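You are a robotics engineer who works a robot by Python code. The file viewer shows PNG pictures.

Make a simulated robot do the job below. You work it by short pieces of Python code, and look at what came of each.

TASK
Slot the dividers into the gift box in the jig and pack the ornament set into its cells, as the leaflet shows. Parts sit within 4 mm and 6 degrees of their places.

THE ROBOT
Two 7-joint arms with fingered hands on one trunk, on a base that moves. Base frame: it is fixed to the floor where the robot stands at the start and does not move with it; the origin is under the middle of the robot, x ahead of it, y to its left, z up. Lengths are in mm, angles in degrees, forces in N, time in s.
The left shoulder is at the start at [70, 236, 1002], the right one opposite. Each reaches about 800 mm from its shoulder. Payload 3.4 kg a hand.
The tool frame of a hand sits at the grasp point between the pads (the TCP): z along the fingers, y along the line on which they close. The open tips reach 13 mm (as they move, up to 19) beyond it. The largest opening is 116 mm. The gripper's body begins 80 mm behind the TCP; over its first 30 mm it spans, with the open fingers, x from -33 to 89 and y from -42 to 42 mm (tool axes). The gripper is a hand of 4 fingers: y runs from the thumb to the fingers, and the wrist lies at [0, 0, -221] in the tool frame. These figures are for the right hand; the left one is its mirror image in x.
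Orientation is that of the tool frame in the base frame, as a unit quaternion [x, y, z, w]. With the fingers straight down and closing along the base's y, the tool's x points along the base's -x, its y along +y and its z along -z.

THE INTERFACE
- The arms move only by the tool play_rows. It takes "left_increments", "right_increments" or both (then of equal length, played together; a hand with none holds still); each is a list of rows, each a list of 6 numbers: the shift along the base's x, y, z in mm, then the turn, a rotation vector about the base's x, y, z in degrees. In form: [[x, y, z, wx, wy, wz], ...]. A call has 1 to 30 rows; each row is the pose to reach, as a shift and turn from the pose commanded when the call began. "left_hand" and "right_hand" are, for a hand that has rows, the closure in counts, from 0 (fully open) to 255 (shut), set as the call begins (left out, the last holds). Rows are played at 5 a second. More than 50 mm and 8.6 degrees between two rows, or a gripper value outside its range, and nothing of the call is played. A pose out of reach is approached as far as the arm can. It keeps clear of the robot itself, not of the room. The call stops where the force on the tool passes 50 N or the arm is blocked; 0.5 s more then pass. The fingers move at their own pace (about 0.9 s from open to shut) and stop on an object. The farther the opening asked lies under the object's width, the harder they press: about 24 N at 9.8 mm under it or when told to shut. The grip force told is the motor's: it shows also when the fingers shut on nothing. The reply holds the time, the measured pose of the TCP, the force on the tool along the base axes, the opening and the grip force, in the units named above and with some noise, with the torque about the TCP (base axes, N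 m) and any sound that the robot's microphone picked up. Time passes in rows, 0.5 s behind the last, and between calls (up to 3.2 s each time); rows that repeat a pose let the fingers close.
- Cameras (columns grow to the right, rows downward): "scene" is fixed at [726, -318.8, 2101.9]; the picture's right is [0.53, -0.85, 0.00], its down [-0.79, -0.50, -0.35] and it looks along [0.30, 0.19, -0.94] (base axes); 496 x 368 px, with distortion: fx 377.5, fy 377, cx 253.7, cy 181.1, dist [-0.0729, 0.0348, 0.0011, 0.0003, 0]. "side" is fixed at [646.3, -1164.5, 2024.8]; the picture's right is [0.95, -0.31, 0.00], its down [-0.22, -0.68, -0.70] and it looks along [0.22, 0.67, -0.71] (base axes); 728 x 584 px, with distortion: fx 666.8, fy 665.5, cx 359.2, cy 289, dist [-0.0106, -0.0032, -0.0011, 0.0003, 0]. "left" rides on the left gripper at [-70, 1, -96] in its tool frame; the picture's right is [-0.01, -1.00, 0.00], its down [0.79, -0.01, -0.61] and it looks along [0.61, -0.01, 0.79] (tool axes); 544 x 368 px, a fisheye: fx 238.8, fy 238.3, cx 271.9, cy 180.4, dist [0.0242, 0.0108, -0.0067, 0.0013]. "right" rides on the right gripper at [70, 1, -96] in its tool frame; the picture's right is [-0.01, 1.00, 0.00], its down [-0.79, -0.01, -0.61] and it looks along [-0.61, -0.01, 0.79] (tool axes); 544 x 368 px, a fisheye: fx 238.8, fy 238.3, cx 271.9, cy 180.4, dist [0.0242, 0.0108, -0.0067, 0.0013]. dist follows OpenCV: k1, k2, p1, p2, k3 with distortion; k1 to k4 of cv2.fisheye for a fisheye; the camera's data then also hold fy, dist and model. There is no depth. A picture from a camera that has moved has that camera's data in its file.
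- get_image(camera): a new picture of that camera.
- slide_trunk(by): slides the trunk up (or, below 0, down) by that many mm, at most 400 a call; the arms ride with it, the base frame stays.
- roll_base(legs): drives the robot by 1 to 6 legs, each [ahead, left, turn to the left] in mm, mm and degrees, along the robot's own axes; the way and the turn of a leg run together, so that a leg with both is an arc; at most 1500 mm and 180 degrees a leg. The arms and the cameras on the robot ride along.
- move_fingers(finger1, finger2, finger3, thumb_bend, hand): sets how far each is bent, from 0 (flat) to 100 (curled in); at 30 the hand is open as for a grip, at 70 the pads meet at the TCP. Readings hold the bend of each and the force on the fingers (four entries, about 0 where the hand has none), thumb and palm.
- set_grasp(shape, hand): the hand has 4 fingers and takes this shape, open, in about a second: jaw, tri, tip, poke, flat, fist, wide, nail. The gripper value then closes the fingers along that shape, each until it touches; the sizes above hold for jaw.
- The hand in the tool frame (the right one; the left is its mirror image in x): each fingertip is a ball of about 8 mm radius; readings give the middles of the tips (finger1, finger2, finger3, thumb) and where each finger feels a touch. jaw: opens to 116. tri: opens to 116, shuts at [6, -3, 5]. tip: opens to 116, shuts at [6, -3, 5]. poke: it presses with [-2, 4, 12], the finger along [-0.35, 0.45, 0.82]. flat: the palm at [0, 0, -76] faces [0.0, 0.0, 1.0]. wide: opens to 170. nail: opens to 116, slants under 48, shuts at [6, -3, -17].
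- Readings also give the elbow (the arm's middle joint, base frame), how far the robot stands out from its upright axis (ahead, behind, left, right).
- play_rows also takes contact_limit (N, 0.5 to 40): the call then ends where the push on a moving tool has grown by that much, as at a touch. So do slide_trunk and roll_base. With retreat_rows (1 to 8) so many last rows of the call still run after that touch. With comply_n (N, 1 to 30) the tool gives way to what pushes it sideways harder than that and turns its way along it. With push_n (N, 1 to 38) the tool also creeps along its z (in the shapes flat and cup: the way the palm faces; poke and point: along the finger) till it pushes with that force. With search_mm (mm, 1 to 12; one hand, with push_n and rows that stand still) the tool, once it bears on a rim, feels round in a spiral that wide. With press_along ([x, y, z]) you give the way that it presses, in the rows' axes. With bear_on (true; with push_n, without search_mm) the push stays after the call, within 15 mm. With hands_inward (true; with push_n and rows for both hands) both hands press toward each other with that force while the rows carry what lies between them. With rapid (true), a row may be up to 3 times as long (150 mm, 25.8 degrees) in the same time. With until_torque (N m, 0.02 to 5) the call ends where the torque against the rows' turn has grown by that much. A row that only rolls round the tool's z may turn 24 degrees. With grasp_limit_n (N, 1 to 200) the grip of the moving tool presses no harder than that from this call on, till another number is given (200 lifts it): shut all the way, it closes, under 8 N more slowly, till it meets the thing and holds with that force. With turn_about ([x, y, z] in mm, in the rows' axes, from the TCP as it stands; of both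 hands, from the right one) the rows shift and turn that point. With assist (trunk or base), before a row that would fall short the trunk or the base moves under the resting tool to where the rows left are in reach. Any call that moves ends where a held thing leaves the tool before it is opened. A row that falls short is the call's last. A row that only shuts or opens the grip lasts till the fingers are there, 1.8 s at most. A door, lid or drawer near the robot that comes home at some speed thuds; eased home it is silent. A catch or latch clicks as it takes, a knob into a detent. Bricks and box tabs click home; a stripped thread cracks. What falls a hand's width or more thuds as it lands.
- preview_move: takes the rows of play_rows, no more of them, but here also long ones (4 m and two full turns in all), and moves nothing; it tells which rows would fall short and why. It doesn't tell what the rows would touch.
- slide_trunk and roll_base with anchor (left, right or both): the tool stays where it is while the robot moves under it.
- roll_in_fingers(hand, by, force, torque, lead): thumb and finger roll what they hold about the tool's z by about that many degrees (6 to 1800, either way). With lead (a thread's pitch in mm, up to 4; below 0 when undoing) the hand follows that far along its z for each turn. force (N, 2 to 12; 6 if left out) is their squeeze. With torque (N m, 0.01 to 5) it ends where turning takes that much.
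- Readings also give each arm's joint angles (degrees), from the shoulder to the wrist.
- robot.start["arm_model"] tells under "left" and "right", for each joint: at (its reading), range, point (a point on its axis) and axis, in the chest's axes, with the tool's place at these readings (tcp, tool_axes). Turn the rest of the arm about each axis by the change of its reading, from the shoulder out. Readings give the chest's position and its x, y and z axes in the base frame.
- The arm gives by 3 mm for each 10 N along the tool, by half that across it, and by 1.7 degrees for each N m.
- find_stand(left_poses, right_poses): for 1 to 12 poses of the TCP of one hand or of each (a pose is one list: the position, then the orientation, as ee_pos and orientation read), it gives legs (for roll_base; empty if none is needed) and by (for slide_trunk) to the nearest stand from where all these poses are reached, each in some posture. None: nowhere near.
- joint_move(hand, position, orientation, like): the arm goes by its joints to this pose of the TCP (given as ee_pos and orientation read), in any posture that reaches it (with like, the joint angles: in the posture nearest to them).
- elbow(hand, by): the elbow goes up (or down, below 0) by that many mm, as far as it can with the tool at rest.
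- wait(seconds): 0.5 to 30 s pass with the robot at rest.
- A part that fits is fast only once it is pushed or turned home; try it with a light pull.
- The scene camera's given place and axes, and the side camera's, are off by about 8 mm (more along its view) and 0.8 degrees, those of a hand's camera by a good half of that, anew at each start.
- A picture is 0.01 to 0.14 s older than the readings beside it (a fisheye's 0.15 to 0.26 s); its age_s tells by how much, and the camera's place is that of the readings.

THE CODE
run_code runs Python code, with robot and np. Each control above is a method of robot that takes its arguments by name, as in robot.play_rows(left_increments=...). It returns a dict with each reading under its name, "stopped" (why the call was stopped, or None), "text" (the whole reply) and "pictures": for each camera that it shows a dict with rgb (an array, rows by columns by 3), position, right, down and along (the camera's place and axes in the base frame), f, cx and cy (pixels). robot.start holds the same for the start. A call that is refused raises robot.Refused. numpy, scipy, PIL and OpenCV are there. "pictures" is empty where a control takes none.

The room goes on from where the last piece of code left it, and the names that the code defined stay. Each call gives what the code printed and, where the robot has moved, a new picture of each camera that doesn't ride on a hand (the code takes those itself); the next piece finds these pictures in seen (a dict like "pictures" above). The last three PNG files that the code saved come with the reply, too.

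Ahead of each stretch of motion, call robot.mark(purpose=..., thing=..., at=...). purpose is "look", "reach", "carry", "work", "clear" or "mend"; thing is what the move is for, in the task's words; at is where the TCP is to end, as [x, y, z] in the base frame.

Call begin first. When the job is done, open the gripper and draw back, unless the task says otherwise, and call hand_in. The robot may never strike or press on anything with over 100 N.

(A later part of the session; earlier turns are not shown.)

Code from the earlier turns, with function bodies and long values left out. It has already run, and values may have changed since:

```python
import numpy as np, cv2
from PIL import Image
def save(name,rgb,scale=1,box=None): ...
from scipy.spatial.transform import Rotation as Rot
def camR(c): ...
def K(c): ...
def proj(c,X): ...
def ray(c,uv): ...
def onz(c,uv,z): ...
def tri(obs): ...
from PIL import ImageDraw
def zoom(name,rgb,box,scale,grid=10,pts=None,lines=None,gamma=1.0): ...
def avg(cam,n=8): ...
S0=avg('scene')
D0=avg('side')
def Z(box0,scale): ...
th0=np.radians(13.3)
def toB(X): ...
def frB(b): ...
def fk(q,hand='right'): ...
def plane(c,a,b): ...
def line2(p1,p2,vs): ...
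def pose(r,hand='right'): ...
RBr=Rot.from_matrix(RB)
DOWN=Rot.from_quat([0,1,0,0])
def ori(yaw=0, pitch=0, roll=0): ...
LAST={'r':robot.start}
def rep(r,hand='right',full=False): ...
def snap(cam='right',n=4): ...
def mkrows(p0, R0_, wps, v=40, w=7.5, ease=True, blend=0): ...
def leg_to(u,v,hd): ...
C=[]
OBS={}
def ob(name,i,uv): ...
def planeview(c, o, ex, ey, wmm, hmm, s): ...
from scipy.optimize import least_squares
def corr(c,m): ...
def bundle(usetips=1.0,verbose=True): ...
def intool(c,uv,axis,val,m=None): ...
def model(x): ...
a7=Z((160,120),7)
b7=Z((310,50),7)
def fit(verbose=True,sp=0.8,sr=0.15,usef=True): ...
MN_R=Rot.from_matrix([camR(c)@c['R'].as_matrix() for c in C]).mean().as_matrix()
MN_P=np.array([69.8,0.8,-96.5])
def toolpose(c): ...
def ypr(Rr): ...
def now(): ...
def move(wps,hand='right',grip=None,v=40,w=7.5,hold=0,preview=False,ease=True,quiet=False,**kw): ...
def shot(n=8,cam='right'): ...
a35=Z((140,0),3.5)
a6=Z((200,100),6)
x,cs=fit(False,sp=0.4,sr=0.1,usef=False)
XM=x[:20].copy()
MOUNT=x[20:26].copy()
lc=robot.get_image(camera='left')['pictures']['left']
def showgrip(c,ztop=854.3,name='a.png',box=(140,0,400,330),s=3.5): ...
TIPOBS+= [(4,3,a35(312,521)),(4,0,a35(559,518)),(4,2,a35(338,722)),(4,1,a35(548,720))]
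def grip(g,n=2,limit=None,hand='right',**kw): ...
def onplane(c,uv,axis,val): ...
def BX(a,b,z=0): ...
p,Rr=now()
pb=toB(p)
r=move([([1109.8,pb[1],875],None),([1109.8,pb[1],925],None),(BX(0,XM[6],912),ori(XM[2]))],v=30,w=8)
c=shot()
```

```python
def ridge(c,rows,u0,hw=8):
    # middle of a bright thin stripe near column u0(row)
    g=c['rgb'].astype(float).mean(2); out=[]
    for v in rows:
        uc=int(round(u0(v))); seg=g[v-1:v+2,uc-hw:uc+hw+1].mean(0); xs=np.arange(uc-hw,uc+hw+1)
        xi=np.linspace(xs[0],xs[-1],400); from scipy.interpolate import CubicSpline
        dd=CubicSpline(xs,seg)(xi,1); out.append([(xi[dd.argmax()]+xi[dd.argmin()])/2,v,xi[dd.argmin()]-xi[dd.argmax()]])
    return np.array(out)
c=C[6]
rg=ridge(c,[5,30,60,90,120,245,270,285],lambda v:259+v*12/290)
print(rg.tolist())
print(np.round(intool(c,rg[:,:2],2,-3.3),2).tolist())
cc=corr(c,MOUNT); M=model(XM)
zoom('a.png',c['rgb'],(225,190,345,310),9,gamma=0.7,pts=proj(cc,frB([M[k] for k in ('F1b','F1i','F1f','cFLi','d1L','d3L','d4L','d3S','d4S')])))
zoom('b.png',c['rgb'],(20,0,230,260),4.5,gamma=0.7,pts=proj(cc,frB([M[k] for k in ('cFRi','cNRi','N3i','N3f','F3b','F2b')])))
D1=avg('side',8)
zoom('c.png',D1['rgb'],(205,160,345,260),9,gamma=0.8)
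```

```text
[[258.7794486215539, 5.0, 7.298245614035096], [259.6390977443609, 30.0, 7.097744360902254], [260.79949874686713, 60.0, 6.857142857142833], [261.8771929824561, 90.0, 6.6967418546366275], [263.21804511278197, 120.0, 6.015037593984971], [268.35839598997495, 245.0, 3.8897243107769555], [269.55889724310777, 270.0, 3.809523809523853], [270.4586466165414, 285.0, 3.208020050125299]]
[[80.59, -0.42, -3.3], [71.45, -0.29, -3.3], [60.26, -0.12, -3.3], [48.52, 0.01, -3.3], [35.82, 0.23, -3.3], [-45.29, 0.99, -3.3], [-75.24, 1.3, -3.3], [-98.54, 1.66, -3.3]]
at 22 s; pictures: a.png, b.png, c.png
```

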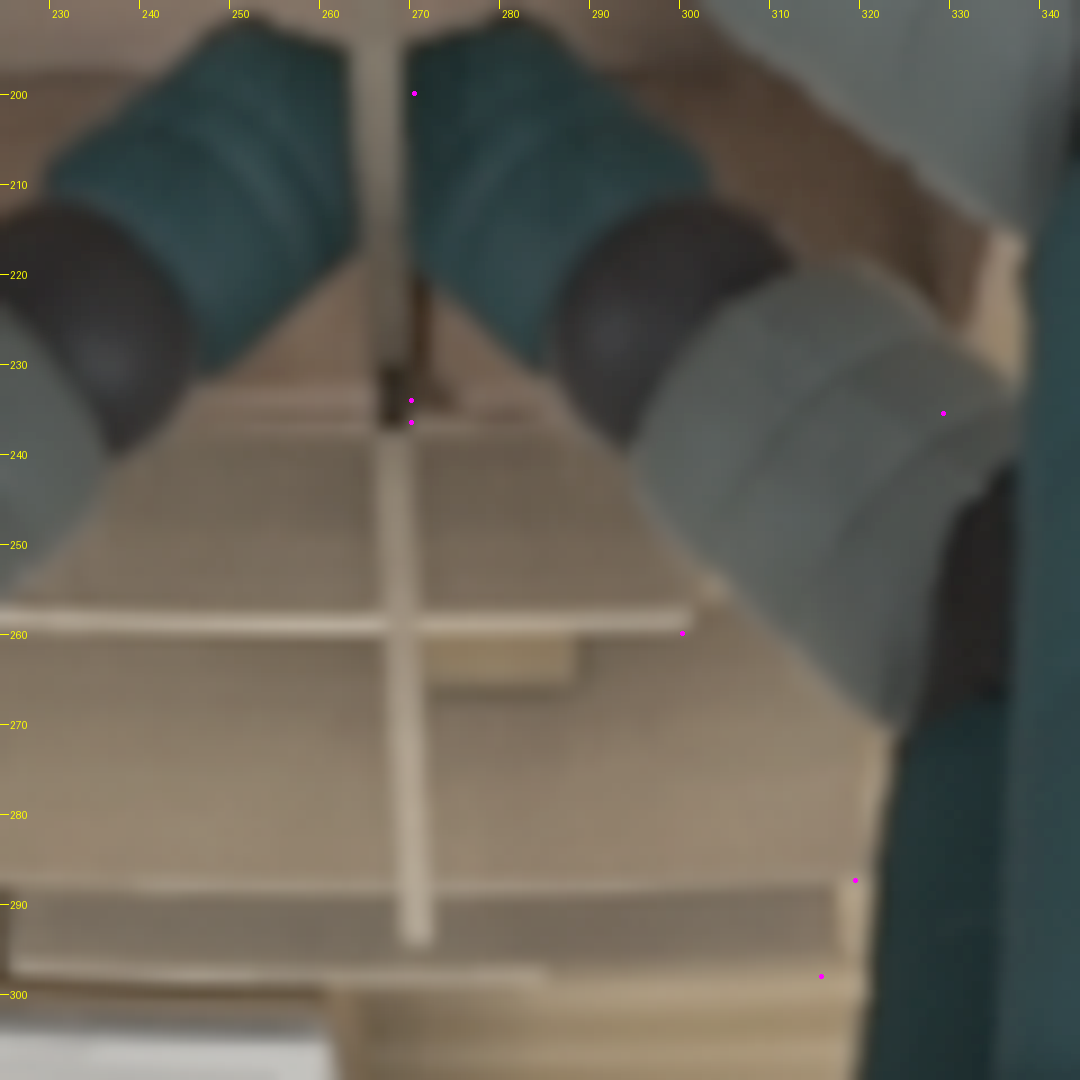

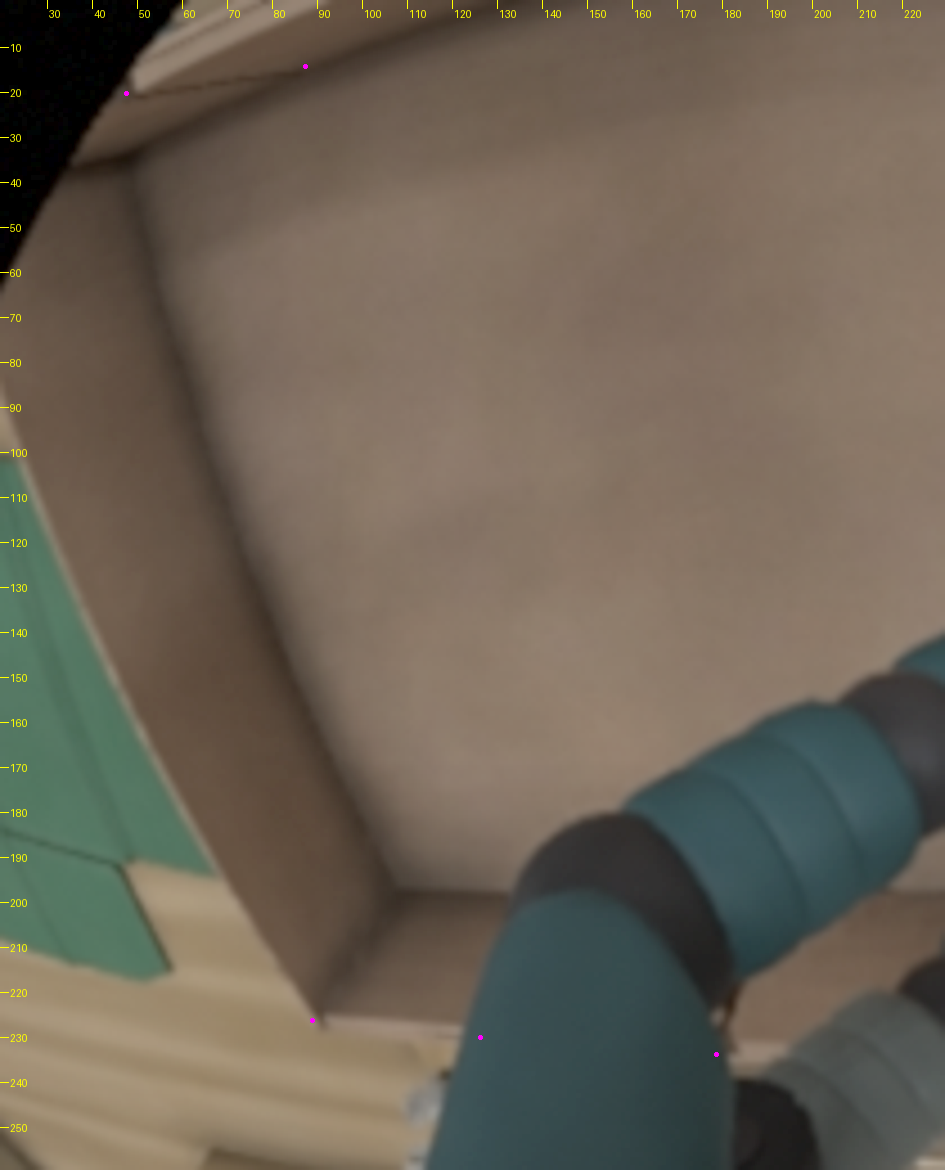

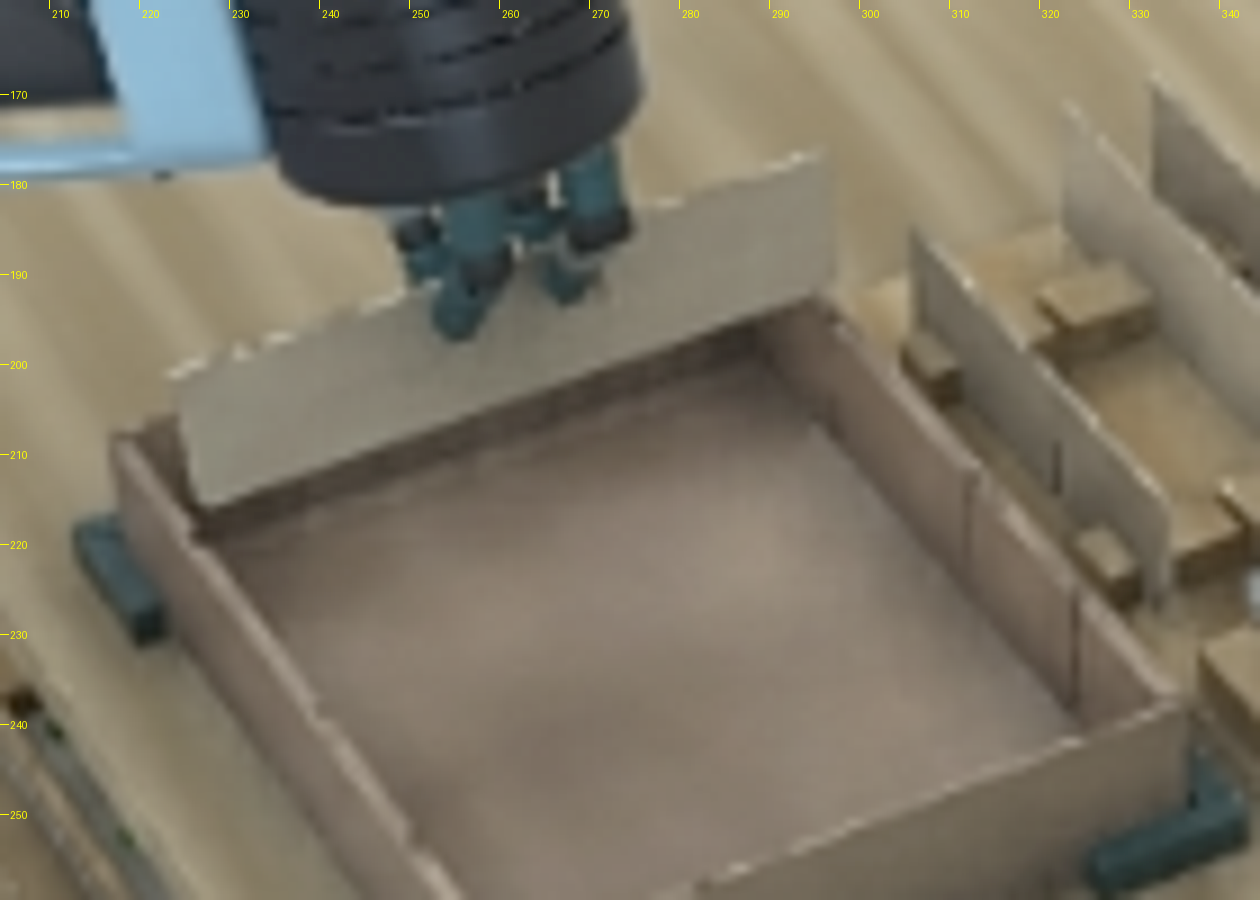

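```python
a9=Z((225,190),9); b45=Z((20,0),4.5)
ob('F1b',6,a9(416,414)); ob('F1i',6,a9(416,388)); ob('d1L',6,a9(692,618)); ob('cFRi',6,b45(320,1026)); ob('N3f',6,b45(300,73))
ob('d2R',4,a35(456,962)); ob('d1L',4,a35(146,82)); ob('d3R',4,a35(601,958)); ob('d1R',4,a35(301,912)); ob('d2S',4,a35(450,732))
ob('d1L',5,a35(60,88)); ob('d3R',5,a35(610,1026))
x,cs=fit(True,sp=0.3,sr=0.08,usef=True)
x,cs=fit(False,sp=0.3,sr=0.08,usef=False); XM=x[:20].copy(); MOUNT=x[20:26].copy()
print(np.round(intool(C[6],rg[:,:2],2,-3.3),2).tolist(), intool(C[6],a9(418,947),2,-3.3))
```

```text
cost 74.2 {'u0': (916.26, 0.48), 'v0': (41.32, 0.56), 'yaw': (-0.31, 0.17), 'zt': (856.27, 0.77), 'Lb': (281.7, 0.99), 'Wb': (224.21, 0.65), 'g1': (80.97, 0.41), 'g2': (-14.62, 0.38), 'g3': (-81.46, 0.44), 'gd': (4.01, 0.24), 'zf': (806.4, 1.0), 'ru': (1109.59, 0.3), 'rv': (76.69, 0.7), 'ryaw': (-0.64, 0.2), 'zd': (855.38, 0.81), 'sp': (36.45, 0.24), 'Ld': (223.66, 1.03), 'so': (-30.57, 0.46), 'c1': (-90.58, 0.6), 'c2': (78.23, 0.62)}
mount [3.25, -4.89, -0.71, 0.25, -0.05, -0.02, -0.13, -0.03, -1.13] [0.46, 0.5, 1.07, 0.22, 0.21, 0.16, 0.29, 0.8, 1.05] in tool [4.3 3.3 2.4]
views [[-0.01, -0.14, -0.02, 0.01, -0.1, 0.14], [0.09, 0.08, 0.35, 0.04, 0.16, -0.04], [0.16, -0.31, 0.02, 0.02, 0.05, -0.34], [-0.03, 0.74, -0.04, -0.08, 0.02, -0.04], [0.01, -0.38, -0.78, 0.08, -0.0, -0.01], [-0.23, 0.07, 0.5, 0.01, -0.05, 0.01], [-0.0, 0.16, -0.21, -0.12, -0.03, 0.32]]
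{'N3i': [[-0.0, -0.3], [-0.1, 0.8], [0.6, 2.1]], 'N2i': [[0.0, 0.0], [-0.0, 1.2]], 'N1i': [[-0.2, 0.2]], 'N3b': [[0.2, -0.3]], 'N2b': [[0.1, 0.1]], 'N1b': [[-0.3, 0.1]], 'F3b': [[-0.1, 0.4], [0.8, -0.5]], 'F2b': [[0.4, 0.0], [0.2, 0.5]], 'F1b': [[0.4, -0.1], [-0.5, -0.1], [0.0, -1.0], [0.2, 0.3]], 'F3f': [[-0.1, 0.9], [0.5, -0.8]], 'F2f': [[-0.3, 0.7], [1.0, -0.4]], 'F1f': [[-0.0, 0.3], [-1.5, 0.4]], 'cFRi': [[-0.3, -0.3], [0.6, -0.2], [-0.5, -0.3], [-0.7, -0.5]], 'cNRi': [[0.2, -0.3], [0.1, 0.1], [-0.3, 1.5]], 'cNLi': [[0.1, 0.2]], 'F3i': [[-0.1, -0.7], [-0.9, 0.2]], 'F2i': [[-0.5, 0.4], [0.2, -0.2]], 'F1i': [[-0.3, -0.2], [1.4, -0.3], [0.1, 0.6]], 'cFLi': [[-0.1, 0.1]], 'd1R': [[0.2, -0.2], [-0.2, -0.2], [0.4, 0.0], [-0.3, 0.1]], 'd1L': [[0.4, -0.3], [0.4, 0.4], [-0.0, 0.1], [-0.3, 0.1], [-0.2, 0.9], [-0.3, -0.9], [0.1, 0.3]], 'd2R': [[-0.4, -0.1], [-0.0, 0.1], [0.0, -0.5], [0.1, 0.3], [0.1, -0.3]], 'd2S': [[-0.1, -0.2], [0.2, 0.4], [0.6, 0.3], [0.2, -0.3]], 'd2L': [[0.8, 0.2]], 'd3R': [[-0.3, -0.1], [0.2, -0.0], [0.0, 0.1], [0.0, 0.0], [-3.1, -0.5]], 'd3S': [[-0.1, -0.0], [0.0, -0.2]], 'd3L': [[-0.8, 0.2]], 'd4R': [[-0.3, -0.0], [0.2, -0.3]], 'd4L': [[0.1, -0.2]], 'N3f': [[0.5, -0.2], [-0.7, -0.2], [0.2, -0.3]], 'N1f': [[-0.2, -0.0]], 'N2f': [[0.3, -0.1]]}
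cost 75.0 {'u0': (916.29, 0.47), 'v0': (41.31, 0.55), 'yaw': (-0.32, 0.17), 'zt': (856.13, 0.77), 'Lb': (281.45, 0.95), 'Wb': (224.05, 0.61), 'g1': (80.94, 0.41), 'g2': (-14.62, 0.38), 'g3': (-81.43, 0.44), 'gd': (3.99, 0.24), 'zf': (806.2, 0.99), 'ru': (1109.5, 0.28), 'rv': (76.59, 0.68), 'ryaw': (-0.6, 0.19), 'zd': (855.14, 0.79), 'sp': (36.41, 0.23), 'Ld': (223.59, 0.96), 'so': (-30.57, 0.46), 'c1': (-90.56, 0.59), 'c2': (78.31, 0.61)}
mount [3.31, -4.7, -0.82, 0.04, -0.08, -0.04, -0.0, 0.0, -0.0] [0.43, 0.49, 1.01, 0.1, 0.12, 0.16, 0.01, 0.01, 0.01] in tool [4.2 3.3 2.2]
views [[0.01, -0.11, -0.05, -0.01, -0.08, 0.17], [0.08, 0.09, 0.32, 0.04, 0.16, -0.04], [0.19, -0.35, 0.02, 0.02, 0.04, -0.38], [-0.04, 0.72, -0.02, -0.08, 0.02, -0.04], [0.0, -0.42, -0.76, 0.09, -0.0, -0.01], [-0.23, 0.05, 0.52, 0.01, -0.05, 0.01], [-0.01, 0.16, -0.19, -0.12, -0.04, 0.31]]
[[80.77, -0.42, -3.3], [71.57, -0.32, -3.3], [60.3, -0.17, -3.3], [48.47, -0.06, -3.3], [35.68, 0.13, -3.3], [-46.16, 0.7, -3.3], [-76.41, 0.94, -3.3], [-99.96, 1.25, -3.3]] [-118.4    1.4   -3.3]
at 22 s; pictures: none, as the robot has not moved
```

```python
OBS['d3R'].pop(5)
M=model(XM)
def BXm(a,b,z): return BX(a,b,z)
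s=Z((80,110),8); d=Z((205,160),6)
W2=XM[5]/2; L2=XM[4]/2; zt=XM[3]
fx={'FL':(BX(W2,L2,zt),s(310,343),d(503,146)),'FR':(BX(W2,-L2,zt),s(872,522),d(786,469)),'NR':(BX(-W2,-L2,zt),s(665,1000),d(332,643)),'NL':(BX(-W2,L2,zt),s(83,775),d(76,293)),
'F1':(BX(W2-2,XM[6],zt-1),s(420,380),d(555,207)),'F2':(BX(W2-2,XM[7],zt-1),s(610,443),d(647,313)),'F3':(BX(W2-2,XM[8],zt-1),s(745,487),d(717,393)),
'N1':(BX(-W2+2,XM[6],zt-1),s(200,820),d(130,357)),'N2':(BX(-W2+2,XM[7],zt-1),s(395,888),d(212,470)),'N3':(BX(-W2+2,XM[8],zt-1),s(535,938),d(275,555)),
'd4L':(M['d4L'],s(455,70),d(768,55)),'d4R':(M['d4R'],s(868,200),d(1000,280)),'d3L':(M['d3L'],s(420,130),d(705,70)),'d2L':(M['d2L'],s(385,195),d(642,93)),'d1L':(M['d1L'],s(405,278),d(610,150)),'d1R':(M['d1R'],s(740,390),d(778,333))}
def calfix(c,X,uv):
    f=lambda m:np.r_[((proj(corr(c,m),frB(X))-uv)/0.4).ravel(),m[:3]/[8,8,12],m[3:]/0.8]
    s=least_squares(f,np.zeros(6),loss='soft_l1'); print(np.round(s.x,2).tolist(),np.round(s.fun[:-6]*0.4,1).tolist()); return s.x
X=np.array([v[0] for v in fx.values()])
MS=calfix(S0,X,np.array([v[1] for v in fx.values()])); MD=calfix(D0,X,np.array([v[2] for v in fx.values()]))
Dc=corr(D1,MD)
def vview(c,v,u0=780,u1=1050,z0=830,z1=940,s=5): return planeview(c,[u0,v,z1],[1,0,0],[0,0,-1],u1-u0,z1-z0,s)
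im=Image.fromarray(vview(Dc,121)); dr=ImageDraw.Draw(im)
for uu in (XM[0]-W2,XM[0]+W2): dr.line([((uu-780)*5,0),((uu-780)*5,550)],fill=(0,255,255))
for zz in (zt,867,916): dr.line([(0,(940-zz)*5),(1350,(940-zz)*5)],fill=(255,0,255))
im.save('a.png')
```

```text
[10.4, 16.98, -5.98, 0.93, -0.2, -0.31] [0.3, -0.2, -0.4, 0.8, -0.5, -1.3, -0.3, 0.2, 0.7, 0.6, 0.4, 0.6, 0.2, 0.7, 0.4, -0.4, 0.4, 0.1, 0.3, 0.3, -1.0, -0.6, 0.4, 0.3, -0.9, -0.3, -0.9, -0.5, 0.1, -0.1, -0.8, -0.4]
[5.41, 15.84, -7.54, 0.61, 0.56, -0.18] [-0.2, -0.0, -0.0, -0.6, -0.3, -0.9, -0.1, -0.8, -0.1, 0.8, 0.3, 0.9, 0.2, 0.6, -0.0, 0.1, 0.4, 0.5, 0.3, 0.6, 0.1, -1.0, 0.0, 0.7, 0.1, 0.0, -0.1, -0.3, -0.3, -0.5, -0.3, -0.1]
at 22 s; pictures: a.png
```

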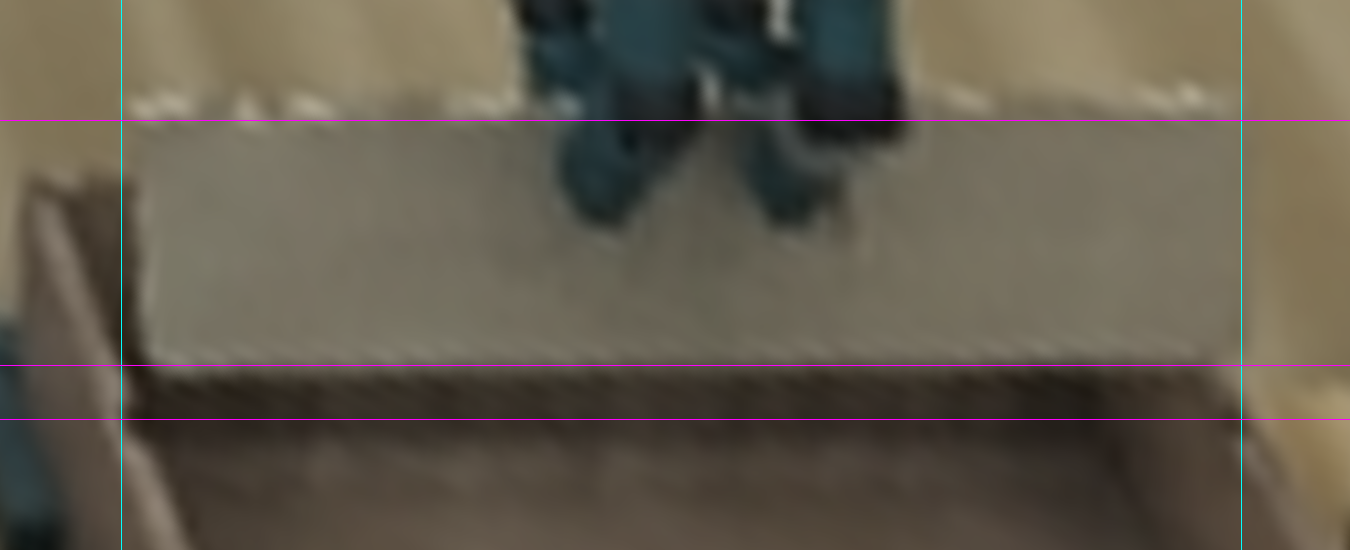

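```python
def path(wps,hand='right',grip=None,quiet=False,**kw):
    # wps: explicit rows as (bench position, rotation)
    p0,R0_=now()
    rows=[[float(x) for x in list(frB(b)-p0)+list(np.degrees((Rw*R0_.inv()).as_rotvec()))] for b,Rw in wps]
    a={hand+'_increments':rows}
    if grip is not None: a[hand+'_hand']=int(grip)
    r=robot.play_rows(**a,**kw); rep(r,hand); p,Rr=now(); print('   cam-derived',toB(p),ypr(Rr),'tips',r['right_fingertips']); return r
Rg=ori(-0.8,-0.3,0)
r=path([([914.7,122.0,z],Rg) for z in (908,905,903.5,902.3,901.1,899.9,898.7,897.5,896.3,895)],contact_limit=2.5)
c=shot(); D1=avg('side',6); Dc=corr(D1,MD)
def sideview(v,name='b.png'):
    Dc=corr(avg('side',6),MD)
    im=Image.fromarray(vview(Dc,v,z0=800,z1=930)); dr=ImageDraw.Draw(im)
    for uu in (XM[0]-W2,XM[0]+W2): dr.line([((uu-780)*5,0),((uu-780)*5,650)],fill=(0,255,255))
    dr.line([(0,(930-zt)*5),(1350,(930-zt)*5)],fill=(255,0,255)); im.save(name)
sideview(122); zoom('a.png',c['rgb'],(140,0,400,330),3,gamma=0.7)
```

```text
t 24.2 stop None | right [914.1 123.7 893.3] yaw,pitch,roll [-0.6 -0.7  0.3] F [ 0.1 -0.3 -0.7] M [0.0, 0.01, 0.01] gap 0.0 grip 18.0 ff [15.5, 16.5, 16.3, 0.1, 15.6, 0.1]
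   q [111.3, 50.2, -119.3, 127.8, 93.8, -71.7, -16.8] chest z 1152.9 base [550.8 288.6] 12.5
   >> right joints allow a turn about the tool's z of: [190.0, -150.0]
   cam-derived [915.2 122.6 893.4] [-0.69, -0.69, 0.24] tips [[19.3, 5.7, 4.8], [-19.4, 5.6, 4.1], [-19.4, -5.9, 3.2], [18.2, -6.2, 3.4]]
shot 7
at 24 s; pictures: scene, side, b.png, a.png
```

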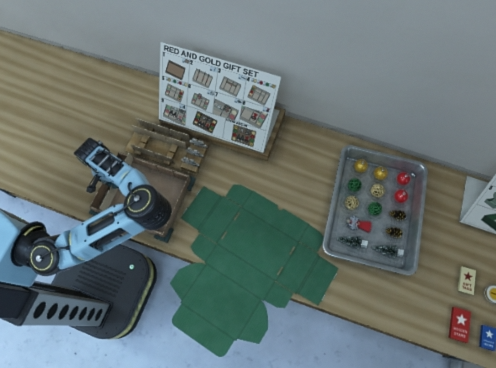

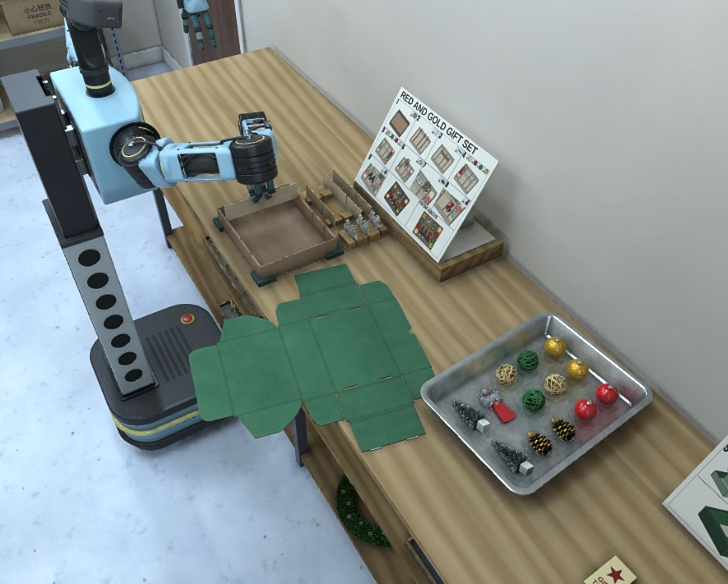

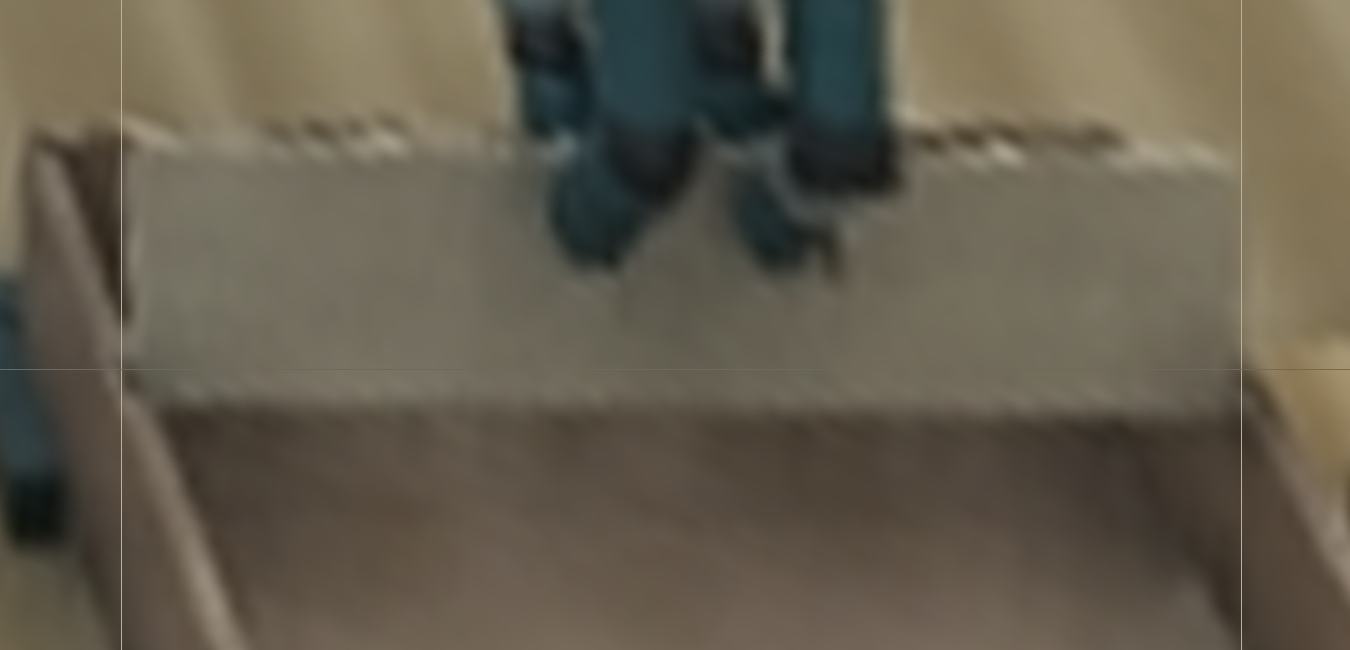

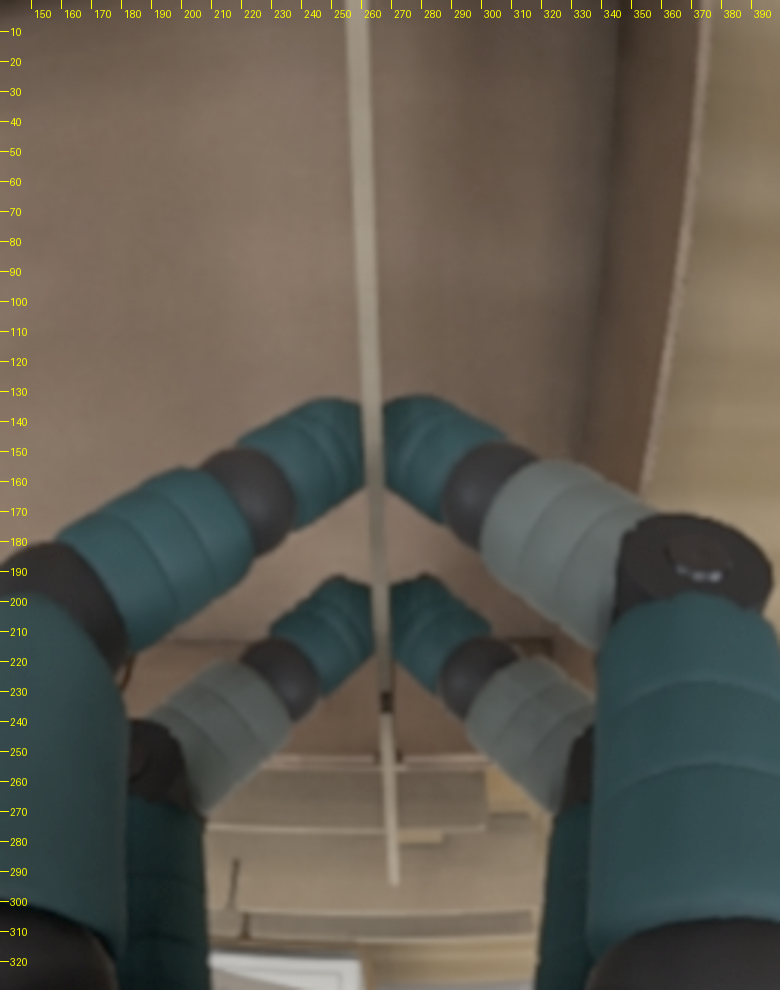

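```python
Rg=ori(-0.7,-0.3,0.1)
r=path([([915.2,122.4,z],Rg) for z in (889,884,879,874,869,864,860,857,855,853.5,852,850.5,849,847.5)],contact_limit=5)
sideview(122)
```

```text
t 27.5 stop None | right [912.8 121.4 848.8] yaw,pitch,roll [-0.7 -0.  -0. ] F [-0.5  0.8  1.7] M [0.03, -0.01, 0.0] gap 1.3 grip 17.7 ff [16.3, 17.6, 18.2, 0.0, 15.2, 0.0]
   q [107.4, 47.9, -124.0, 126.5, 86.8, -66.3, -14.3] chest z 1149.2 base [550.8 288.6] 12.5
   >> right joints allow a turn about the tool's z of: [180.0, -150.0]
   cam-derived [912.9 122.3 848.3] [-0.66, -0.1, -0.05] tips [[19.3, 5.7, 4.8], [-19.4, 5.6, 4.1], [-19.4, -5.9, 3.2], [19.1, -5.7, 3.2]]
at 27 s; pictures: scene, side, b.png
```

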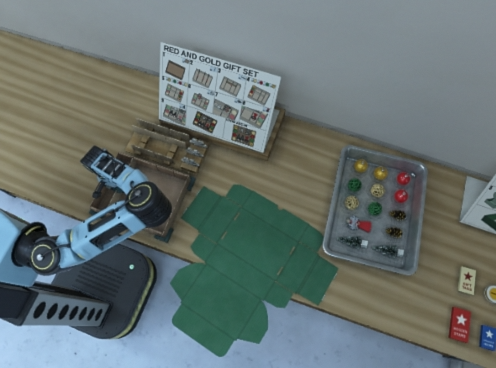

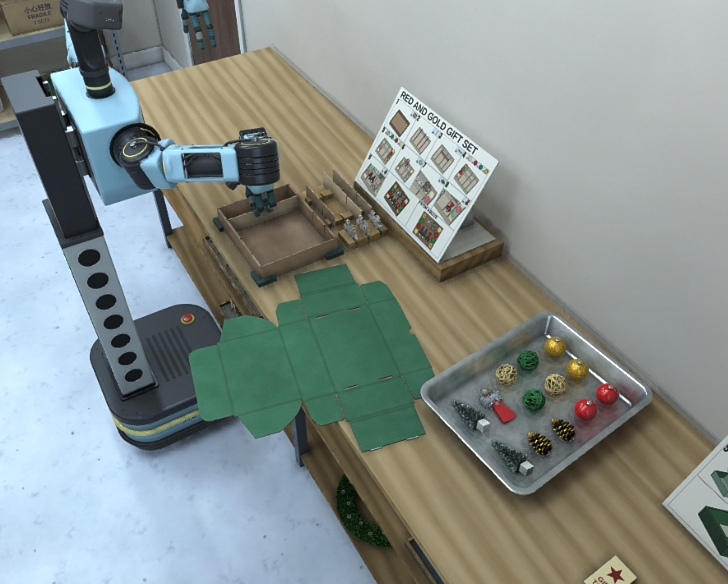

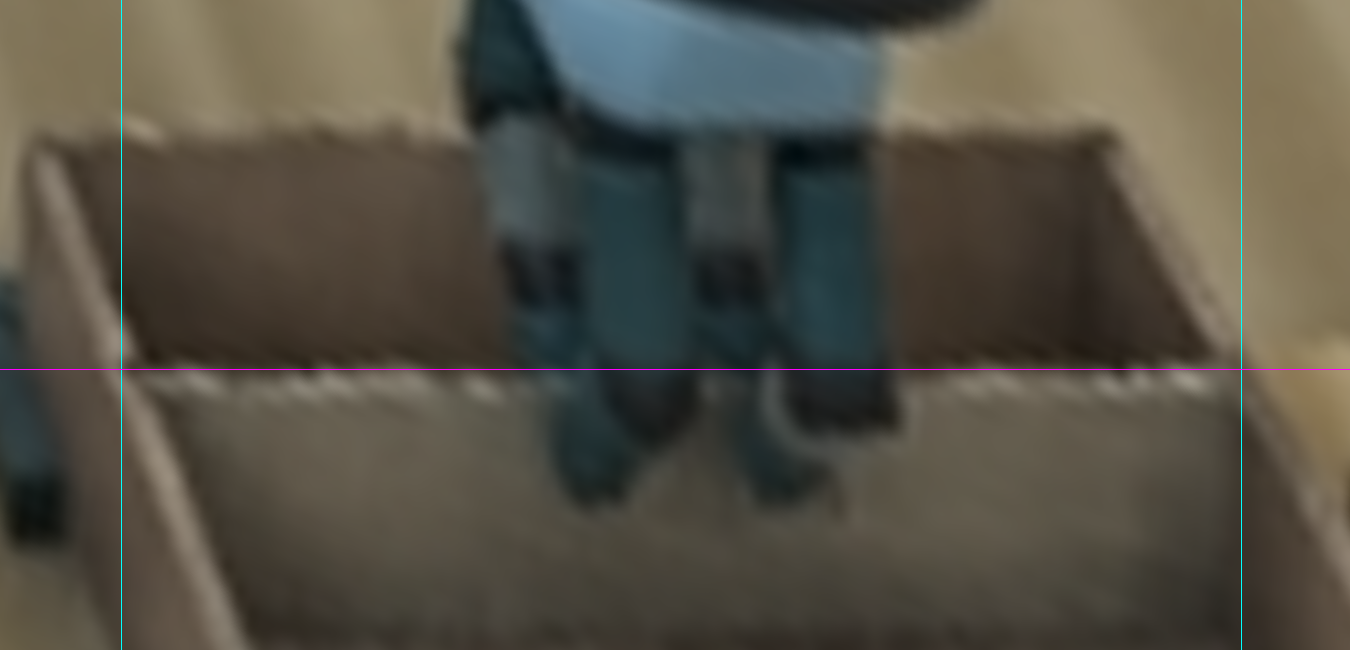

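```python
robot.mark(purpose='work',thing='first long divider',at=frB([913,122.3,846]).tolist())
r=path([([913.2,122.3,z],Rg) for z in (847.3,846.3,845.3,845.3)],contact_limit=6)
```

```text
t 28.4 stop None | right [913.5 122.9 846.2] yaw,pitch,roll [-0.8 -0.2  0.3] F [-0.  -1.   6.4] M [0.04, -0.11, -0.01] gap 1.7 grip 18.1 ff [16.3, 18.2, 19.3, 0.1, 16.1, 0.1]
   q [107.1, 47.8, -123.9, 126.1, 87.2, -66.1, -14.7] chest z 1149.3 base [550.8 288.6] 12.5
   >> right joints allow a turn about the tool's z of: [180.0, -150.0]
   cam-derived [915.7 121.  847.5] [-0.66, -0.35, 0.15] tips [[19.3, 5.7, 4.8], [-19.6, 6.3, 2.3], [-19.4, -5.9, 3.2], [19.8, -7.7, 2.5]]
at 28 s; pictures: scene, side
```

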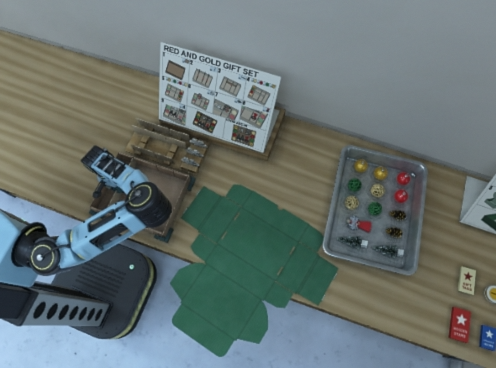

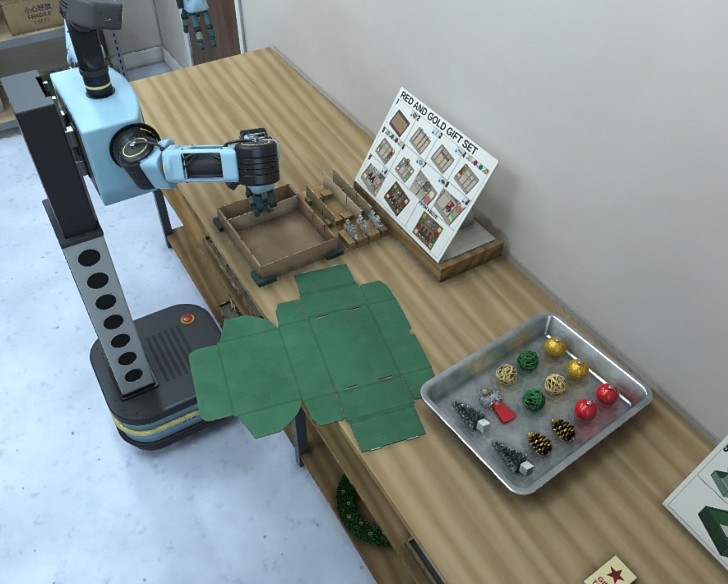

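```python
ST={}
def meas(r):
    p1,R1=pose(r); p2,R2=now()
    return (p1+p2)/2, Rot.concatenate([R1,R2]).mean()
def blend(Ra,Rb,k): return Rot.from_rotvec((Rb*Ra.inv()).as_rotvec()*k)*Ra
def sync(r,reset=False):
    p,Rr=meas(r); F=np.array(r['right_force'])
    pc=p.copy()
    if np.linalg.norm(F)>2.5:
        zt_=Rr.apply([0,0,1]); Fa=zt_*(F@zt_); pc=p-0.3*Fa-0.15*(F-Fa)
    if reset or 'cp' not in ST or np.linalg.norm(pc-ST['cp'])>4: ST['cp'],ST['cR'],ST['n']=pc,Rr,1
    else:
        ST['n']+=1; k=max(1/ST['n'],0.3); ST['cp']=ST['cp']+k*(pc-ST['cp']); ST['cR']=blend(ST['cR'],Rr,k)
    ST['p']=p+0.45*(ST['cp']-pc); ST['R']=blend(Rr,ST['cR'],0.4); ST['m']=p; LAST['r']=r
def show(r):
    print('t',r['clock'],'stop',r['stopped'],'| est',toB(ST['p']),ypr(ST['R']),'meas',toB(ST['m']),'F',toB(r['right_force']),'M',np.round(toB(r['right_moment']),2).tolist(),'gap',r['right_finger_gap'],'grip',r['right_gripper_force'],'ff',r['right_finger forces'])
    print('   tips',r['right_fingertips'],'q',r['right_joint angles'],'chest',r['chest position'][2],'base',toB(list(r['robot x, y, heading'][:2])+[0])[:2],round(r['robot x, y, heading'][2]-np.degrees(th0),1))
    known=('clock','left_','right_','trunk','robot x','stands out','chest','right joints allow','left joints allow')
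    for ln in r['text'].split('\n'):
        if not ln.startswith(known): print('   >>',ln)
def play(rows,grip=None,quiet=False,**kw):
    a={'right_increments':rows}
    if grip is not None: a['right_hand']=int(grip)
    r=robot.play_rows(**a,**kw)
    ST['cp']=ST['cp']+rows[-1][:3]; ST['cR']=Rot.from_rotvec(np.radians(rows[-1][3:]))*ST['cR']
    sync(r,reset=bool(r['stopped']) or 'push_n' in kw or 'comply_n' in kw)
    if not quiet: show(r)
    return r
def move(wps,grip=None,v=40,w=7.5,hold=0,pre=0,preview=False,ease=True,**kw):
    rows=mkrows(ST['cp'],ST['cR'],wps,v,w,ease); rows=[[0.]*6]*pre+rows+[rows[-1]]*hold
    if preview: print(len(rows),robot.preview_move(right_increments=rows)['text']); return
    return play(rows,grip,**kw)
def path(wps,grip=None,**kw):
    rows=[[float(x) for x in list(frB(b)-ST['cp'])+list(np.degrees((Rw*ST['cR'].inv()).as_rotvec()))] for b,Rw in wps]
    return play(rows,grip,**kw)
def grip(g,n=1,limit=None,**kw):
    if limit: kw['grasp_limit_n']=limit
    return play([[0.]*6]*n,g,**kw)
def here(): return toB(ST['cp'])
def shot(n=8):
    c=snap('right',n); r=LAST['r']; c['p'],c['R']=ST['p'].copy(),ST['R']; Rt=c['R'].as_matrix()
    c['position']=c['p']+Rt@MN_P; c['right'],c['down'],c['along']=MN_R@Rt.T
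    c['tips']=np.array(r['right_fingertips']); C.append(c); print('shot',len(C)-1); return c
sync(LAST['r'],True); print(here())
robot.mark(purpose='clear',thing='first long divider',at=frB([915,122,885]).tolist())
h=here()
r=move([(h+[0,0,12],None),(h+[0,0,36],None)],grip=208,pre=2,v=25,ease=False)
c=shot(); save('a.png',c['rgb'],2.2)
def RK(i,b=0,z=0):
    q=Rot.from_euler('z',XM[13],degrees=True).apply([(i-2)*XM[15],b,0]); return np.array([XM[11]+q[0],XM[12]+q[1],z])
robot.mark(purpose='reach',thing='second long divider',at=frB(RK(3,0,850)).tolist())
Rk=ori(-90+XM[13])
r=move([(RK(3,0,890),Rk),(RK(3,0,870),Rk)],grip=214,w=8.3)
c=shot(); showgrip(c,855.1,'b.png')
```

```text
[914.6 122.1 844.9]
t 31.3 stop None | est [914.1 122.7 882.2] [-0.67, -0.37, 0.23] meas [914.  122.9 882.5] F [ 0.2 -1.1 -0.7] M [-0.01, -0.01, 0.03] gap 21.9 grip 0.1 ff [0.1, 0.1, 0.1, 0.0, 0.0, 0.1]
   tips [[19.3, 19.2, 4.5], [-20.0, 19.2, 4.9], [-18.6, -19.5, 4.3], [19.0, -19.2, 5.6]] q [110.6, 49.6, -120.5, 127.8, 92.2, -70.4, -15.9] chest 1149.2 base [550.8 288.6] -0.8
shot 8
t 34.2 stop None | est [1145.9   75.   869.3] [-90.84, -0.04, -0.06] meas [1145.9   74.5  869. ] F [-0.  -0.2  0.4] M [-0.01, -0.01, 0.04] gap 18.4 grip 0.0 ff [0.0, 0.0, 0.1, 0.1, 0.0, 0.1]
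   tips [[19.5, 16.9, 5.1], [-19.0, 16.8, 4.8], [-18.5, -16.7, 4.2], [19.6, -16.9, 4.0]] q [97.9, 25.2, -117.3, 60.3, 108.6, -73.3, 30.6] chest 1148.0 base [550.8 288.6] -0.8
shot 9
at 34 s; pictures: scene, side, a.png, b.png
```

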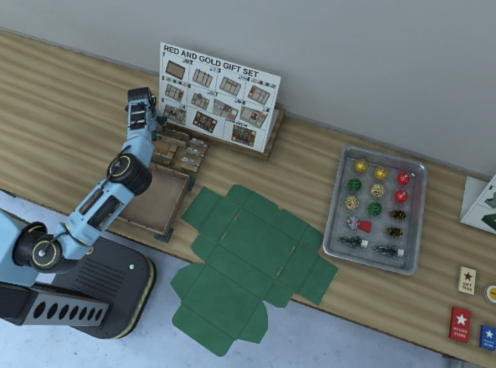

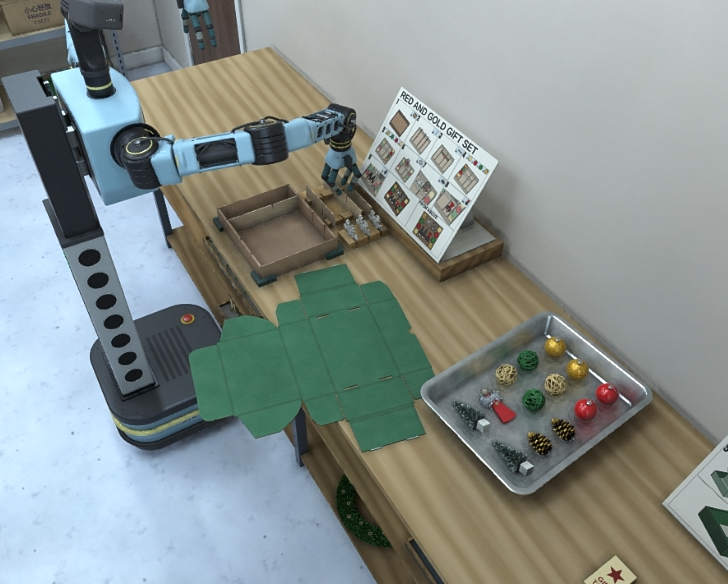

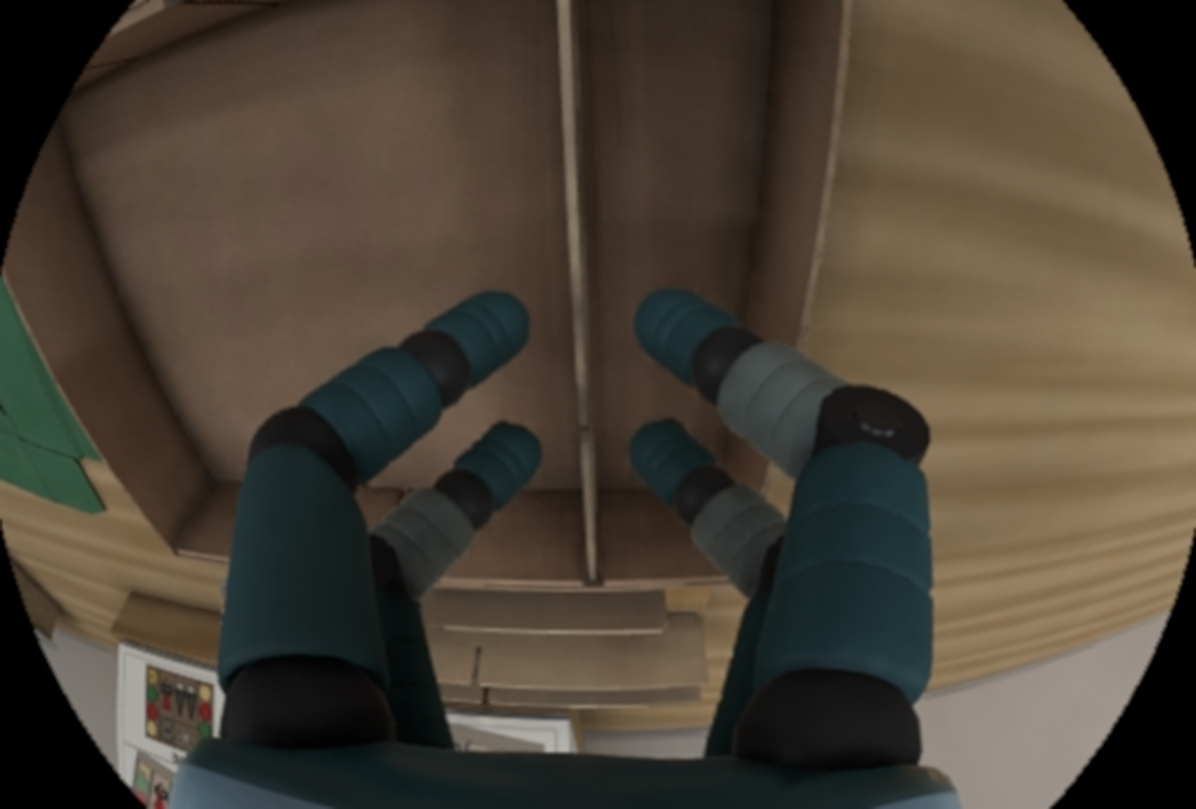

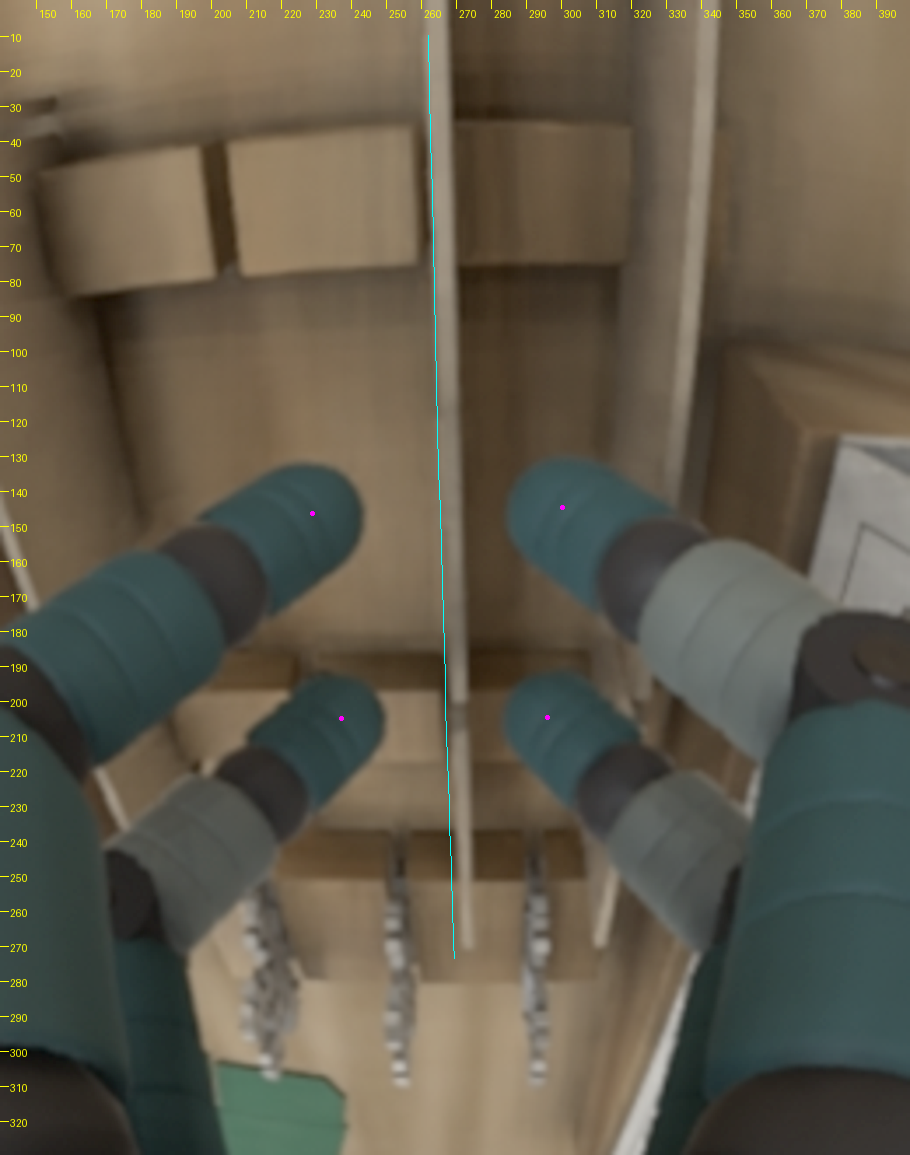

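```python
ob('d3R',9,a35(467,948)); ob('d3S',9,a35(460,716)); ob('d4R',9,a35(600,946))
x,cs=fit(False,sp=0.65,sr=0.12,usef=False); XM=x[:20].copy(); MOUNT=x[20:26].copy()
def divintool(c,ztop,rows=(5,30,60,90,120,245,262),u0=lambda v:265+v*8/270):
    rg=ridge(c,rows,u0); Pn=intool(c,rg[:,:2],2,c['p'][2]-ztop); k=np.polyfit(Pn[:,0],Pn[:,1],1)
    print('y at TCP %.2f  yaw %.2f'%(k[1],-np.degrees(k[0])),np.round(Pn[:,1],2).tolist()); return k[1],-np.degrees(k[0])
y,dy=divintool(C[9],XM[14])
print(intool(C[9],[a35(467,948),a35(460,716)],2,C[9]['p'][2]-XM[14]))
print(intool(C[4],[a35(456,962),a35(450,732)],2,C[4]['p'][2]-XM[14]))
print(intool(C[5],[a35(458,1029),a35(450,818)],2,C[5]['p'][2]-XM[14]))
print(here(),toB(ST['p']))
```

```text
cost 65.2 {'u0': (916.24, 0.61), 'v0': (41.08, 0.7), 'yaw': (-0.27, 0.2), 'zt': (856.52, 0.86), 'Lb': (281.65, 1.1), 'Wb': (224.33, 0.79), 'g1': (81.04, 0.44), 'g2': (-14.53, 0.38), 'g3': (-81.4, 0.47), 'gd': (3.98, 0.23), 'zf': (806.61, 1.09), 'ru': (1109.46, 0.28), 'rv': (76.61, 0.72), 'ryaw': (-0.52, 0.22), 'zd': (855.43, 0.88), 'sp': (36.35, 0.24), 'Ld': (223.36, 1.05), 'so': (-30.5, 0.45), 'c1': (-90.56, 0.62), 'c2': (78.38, 0.62)}
mount [3.23, -4.2, -1.44, 0.01, -0.06, -0.1, -0.0, -0.0, -0.0] [0.57, 0.59, 1.15, 0.11, 0.15, 0.18, 0.01, 0.01, 0.01] in tool [4.2 3.3 1.4]
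views [[-0.01, -0.51, 0.03, 0.01, -0.11, 0.18], [0.2, 0.21, 0.83, 0.16, 0.15, -0.04], [0.34, -1.04, 0.34, -0.0, 0.02, -0.43], [-0.01, 0.52, 0.19, -0.02, 0.04, -0.05], [0.07, -0.91, -0.75, 0.12, -0.0, -0.02], [0.12, 0.16, 0.21, -0.01, 0.01, 0.0], [0.02, 0.18, -0.4, -0.08, -0.04, 0.44], [-1.96, 0.66, -0.57, -0.11, -0.05, 0.0]]
y at TCP 1.87  yaw 0.76 [0.83, 0.93, 1.08, 1.4, 1.36, 2.84, 3.1]
[[-106.9    3.3   13.8]
 [ -27.9    2.4   13.8]]
[[-114.1    0.4   14. ]
 [ -32.     0.6   14. ]]
[[-115.7    1.    -4.3]
 [ -34.5    0.8   -4.3]]
[1145.9   75.6  869.7] [1145.9   75.   869.3]
at 34 s; pictures: none, as the robot has not moved
```

```python
Rk=ori(-90.3)
r=path([([1147.5,76.8,865],Rk),([1147.5,76.8,859],Rk),([1147.5,76.8,853],Rk),([1147.5,76.8,849],Rk)],contact_limit=4)
if r['stopped'] is None: r=grip(255,2)
c=shot(); showgrip(c,855.1,'a.png')
y,dy=divintool(c,XM[14],u0=lambda v:260+v*11/290,rows=(5,30,60,90,120,245,270,285))
```

```text
t 35.5 stop None | est [1147.8   76.1  848.4] [-90.34, -0.08, -0.17] meas [1147.9   75.8  848.2] F [ 0.8 -0.2 -0.1] M [-0.01, -0.03, 0.02] gap 18.4 grip 0.1 ff [0.1, 0.0, 0.0, 0.0, 0.0, 0.0]
   tips [[19.5, 16.9, 5.1], [-19.0, 16.8, 4.8], [-18.5, -16.7, 4.2], [19.6, -16.9, 4.0]] q [95.0, 23.8, -117.1, 57.7, 107.8, -71.7, 29.5] chest 1148.0 base [550.8 288.6] -0.8
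t 37.2 stop None | est [1147.5   75.9  848.3] [-90.32, -0.09, -0.19] meas [1147.5   75.7  848.1] F [-0.6 -0.9  0. ] M [0.01, 0.02, 0.05] gap 0.0 grip 18.1 ff [17.0, 16.2, 15.2, 0.1, 18.8, 0.1]
   tips [[18.3, 5.6, 4.9], [-18.8, 6.4, 4.1], [-18.9, -7.5, 4.0], [19.0, -5.7, 5.2]] q [95.0, 23.8, -117.1, 57.8, 107.7, -71.7, 29.4] chest 1147.9 base [550.8 288.6] -0.8
shot 10
y at TCP 0.28  yaw -0.03 [0.24, 0.38, 0.34, 0.37, 0.33, -0.04, 0.28, 0.4]
at 37 s; pictures: scene, side, a.png
```

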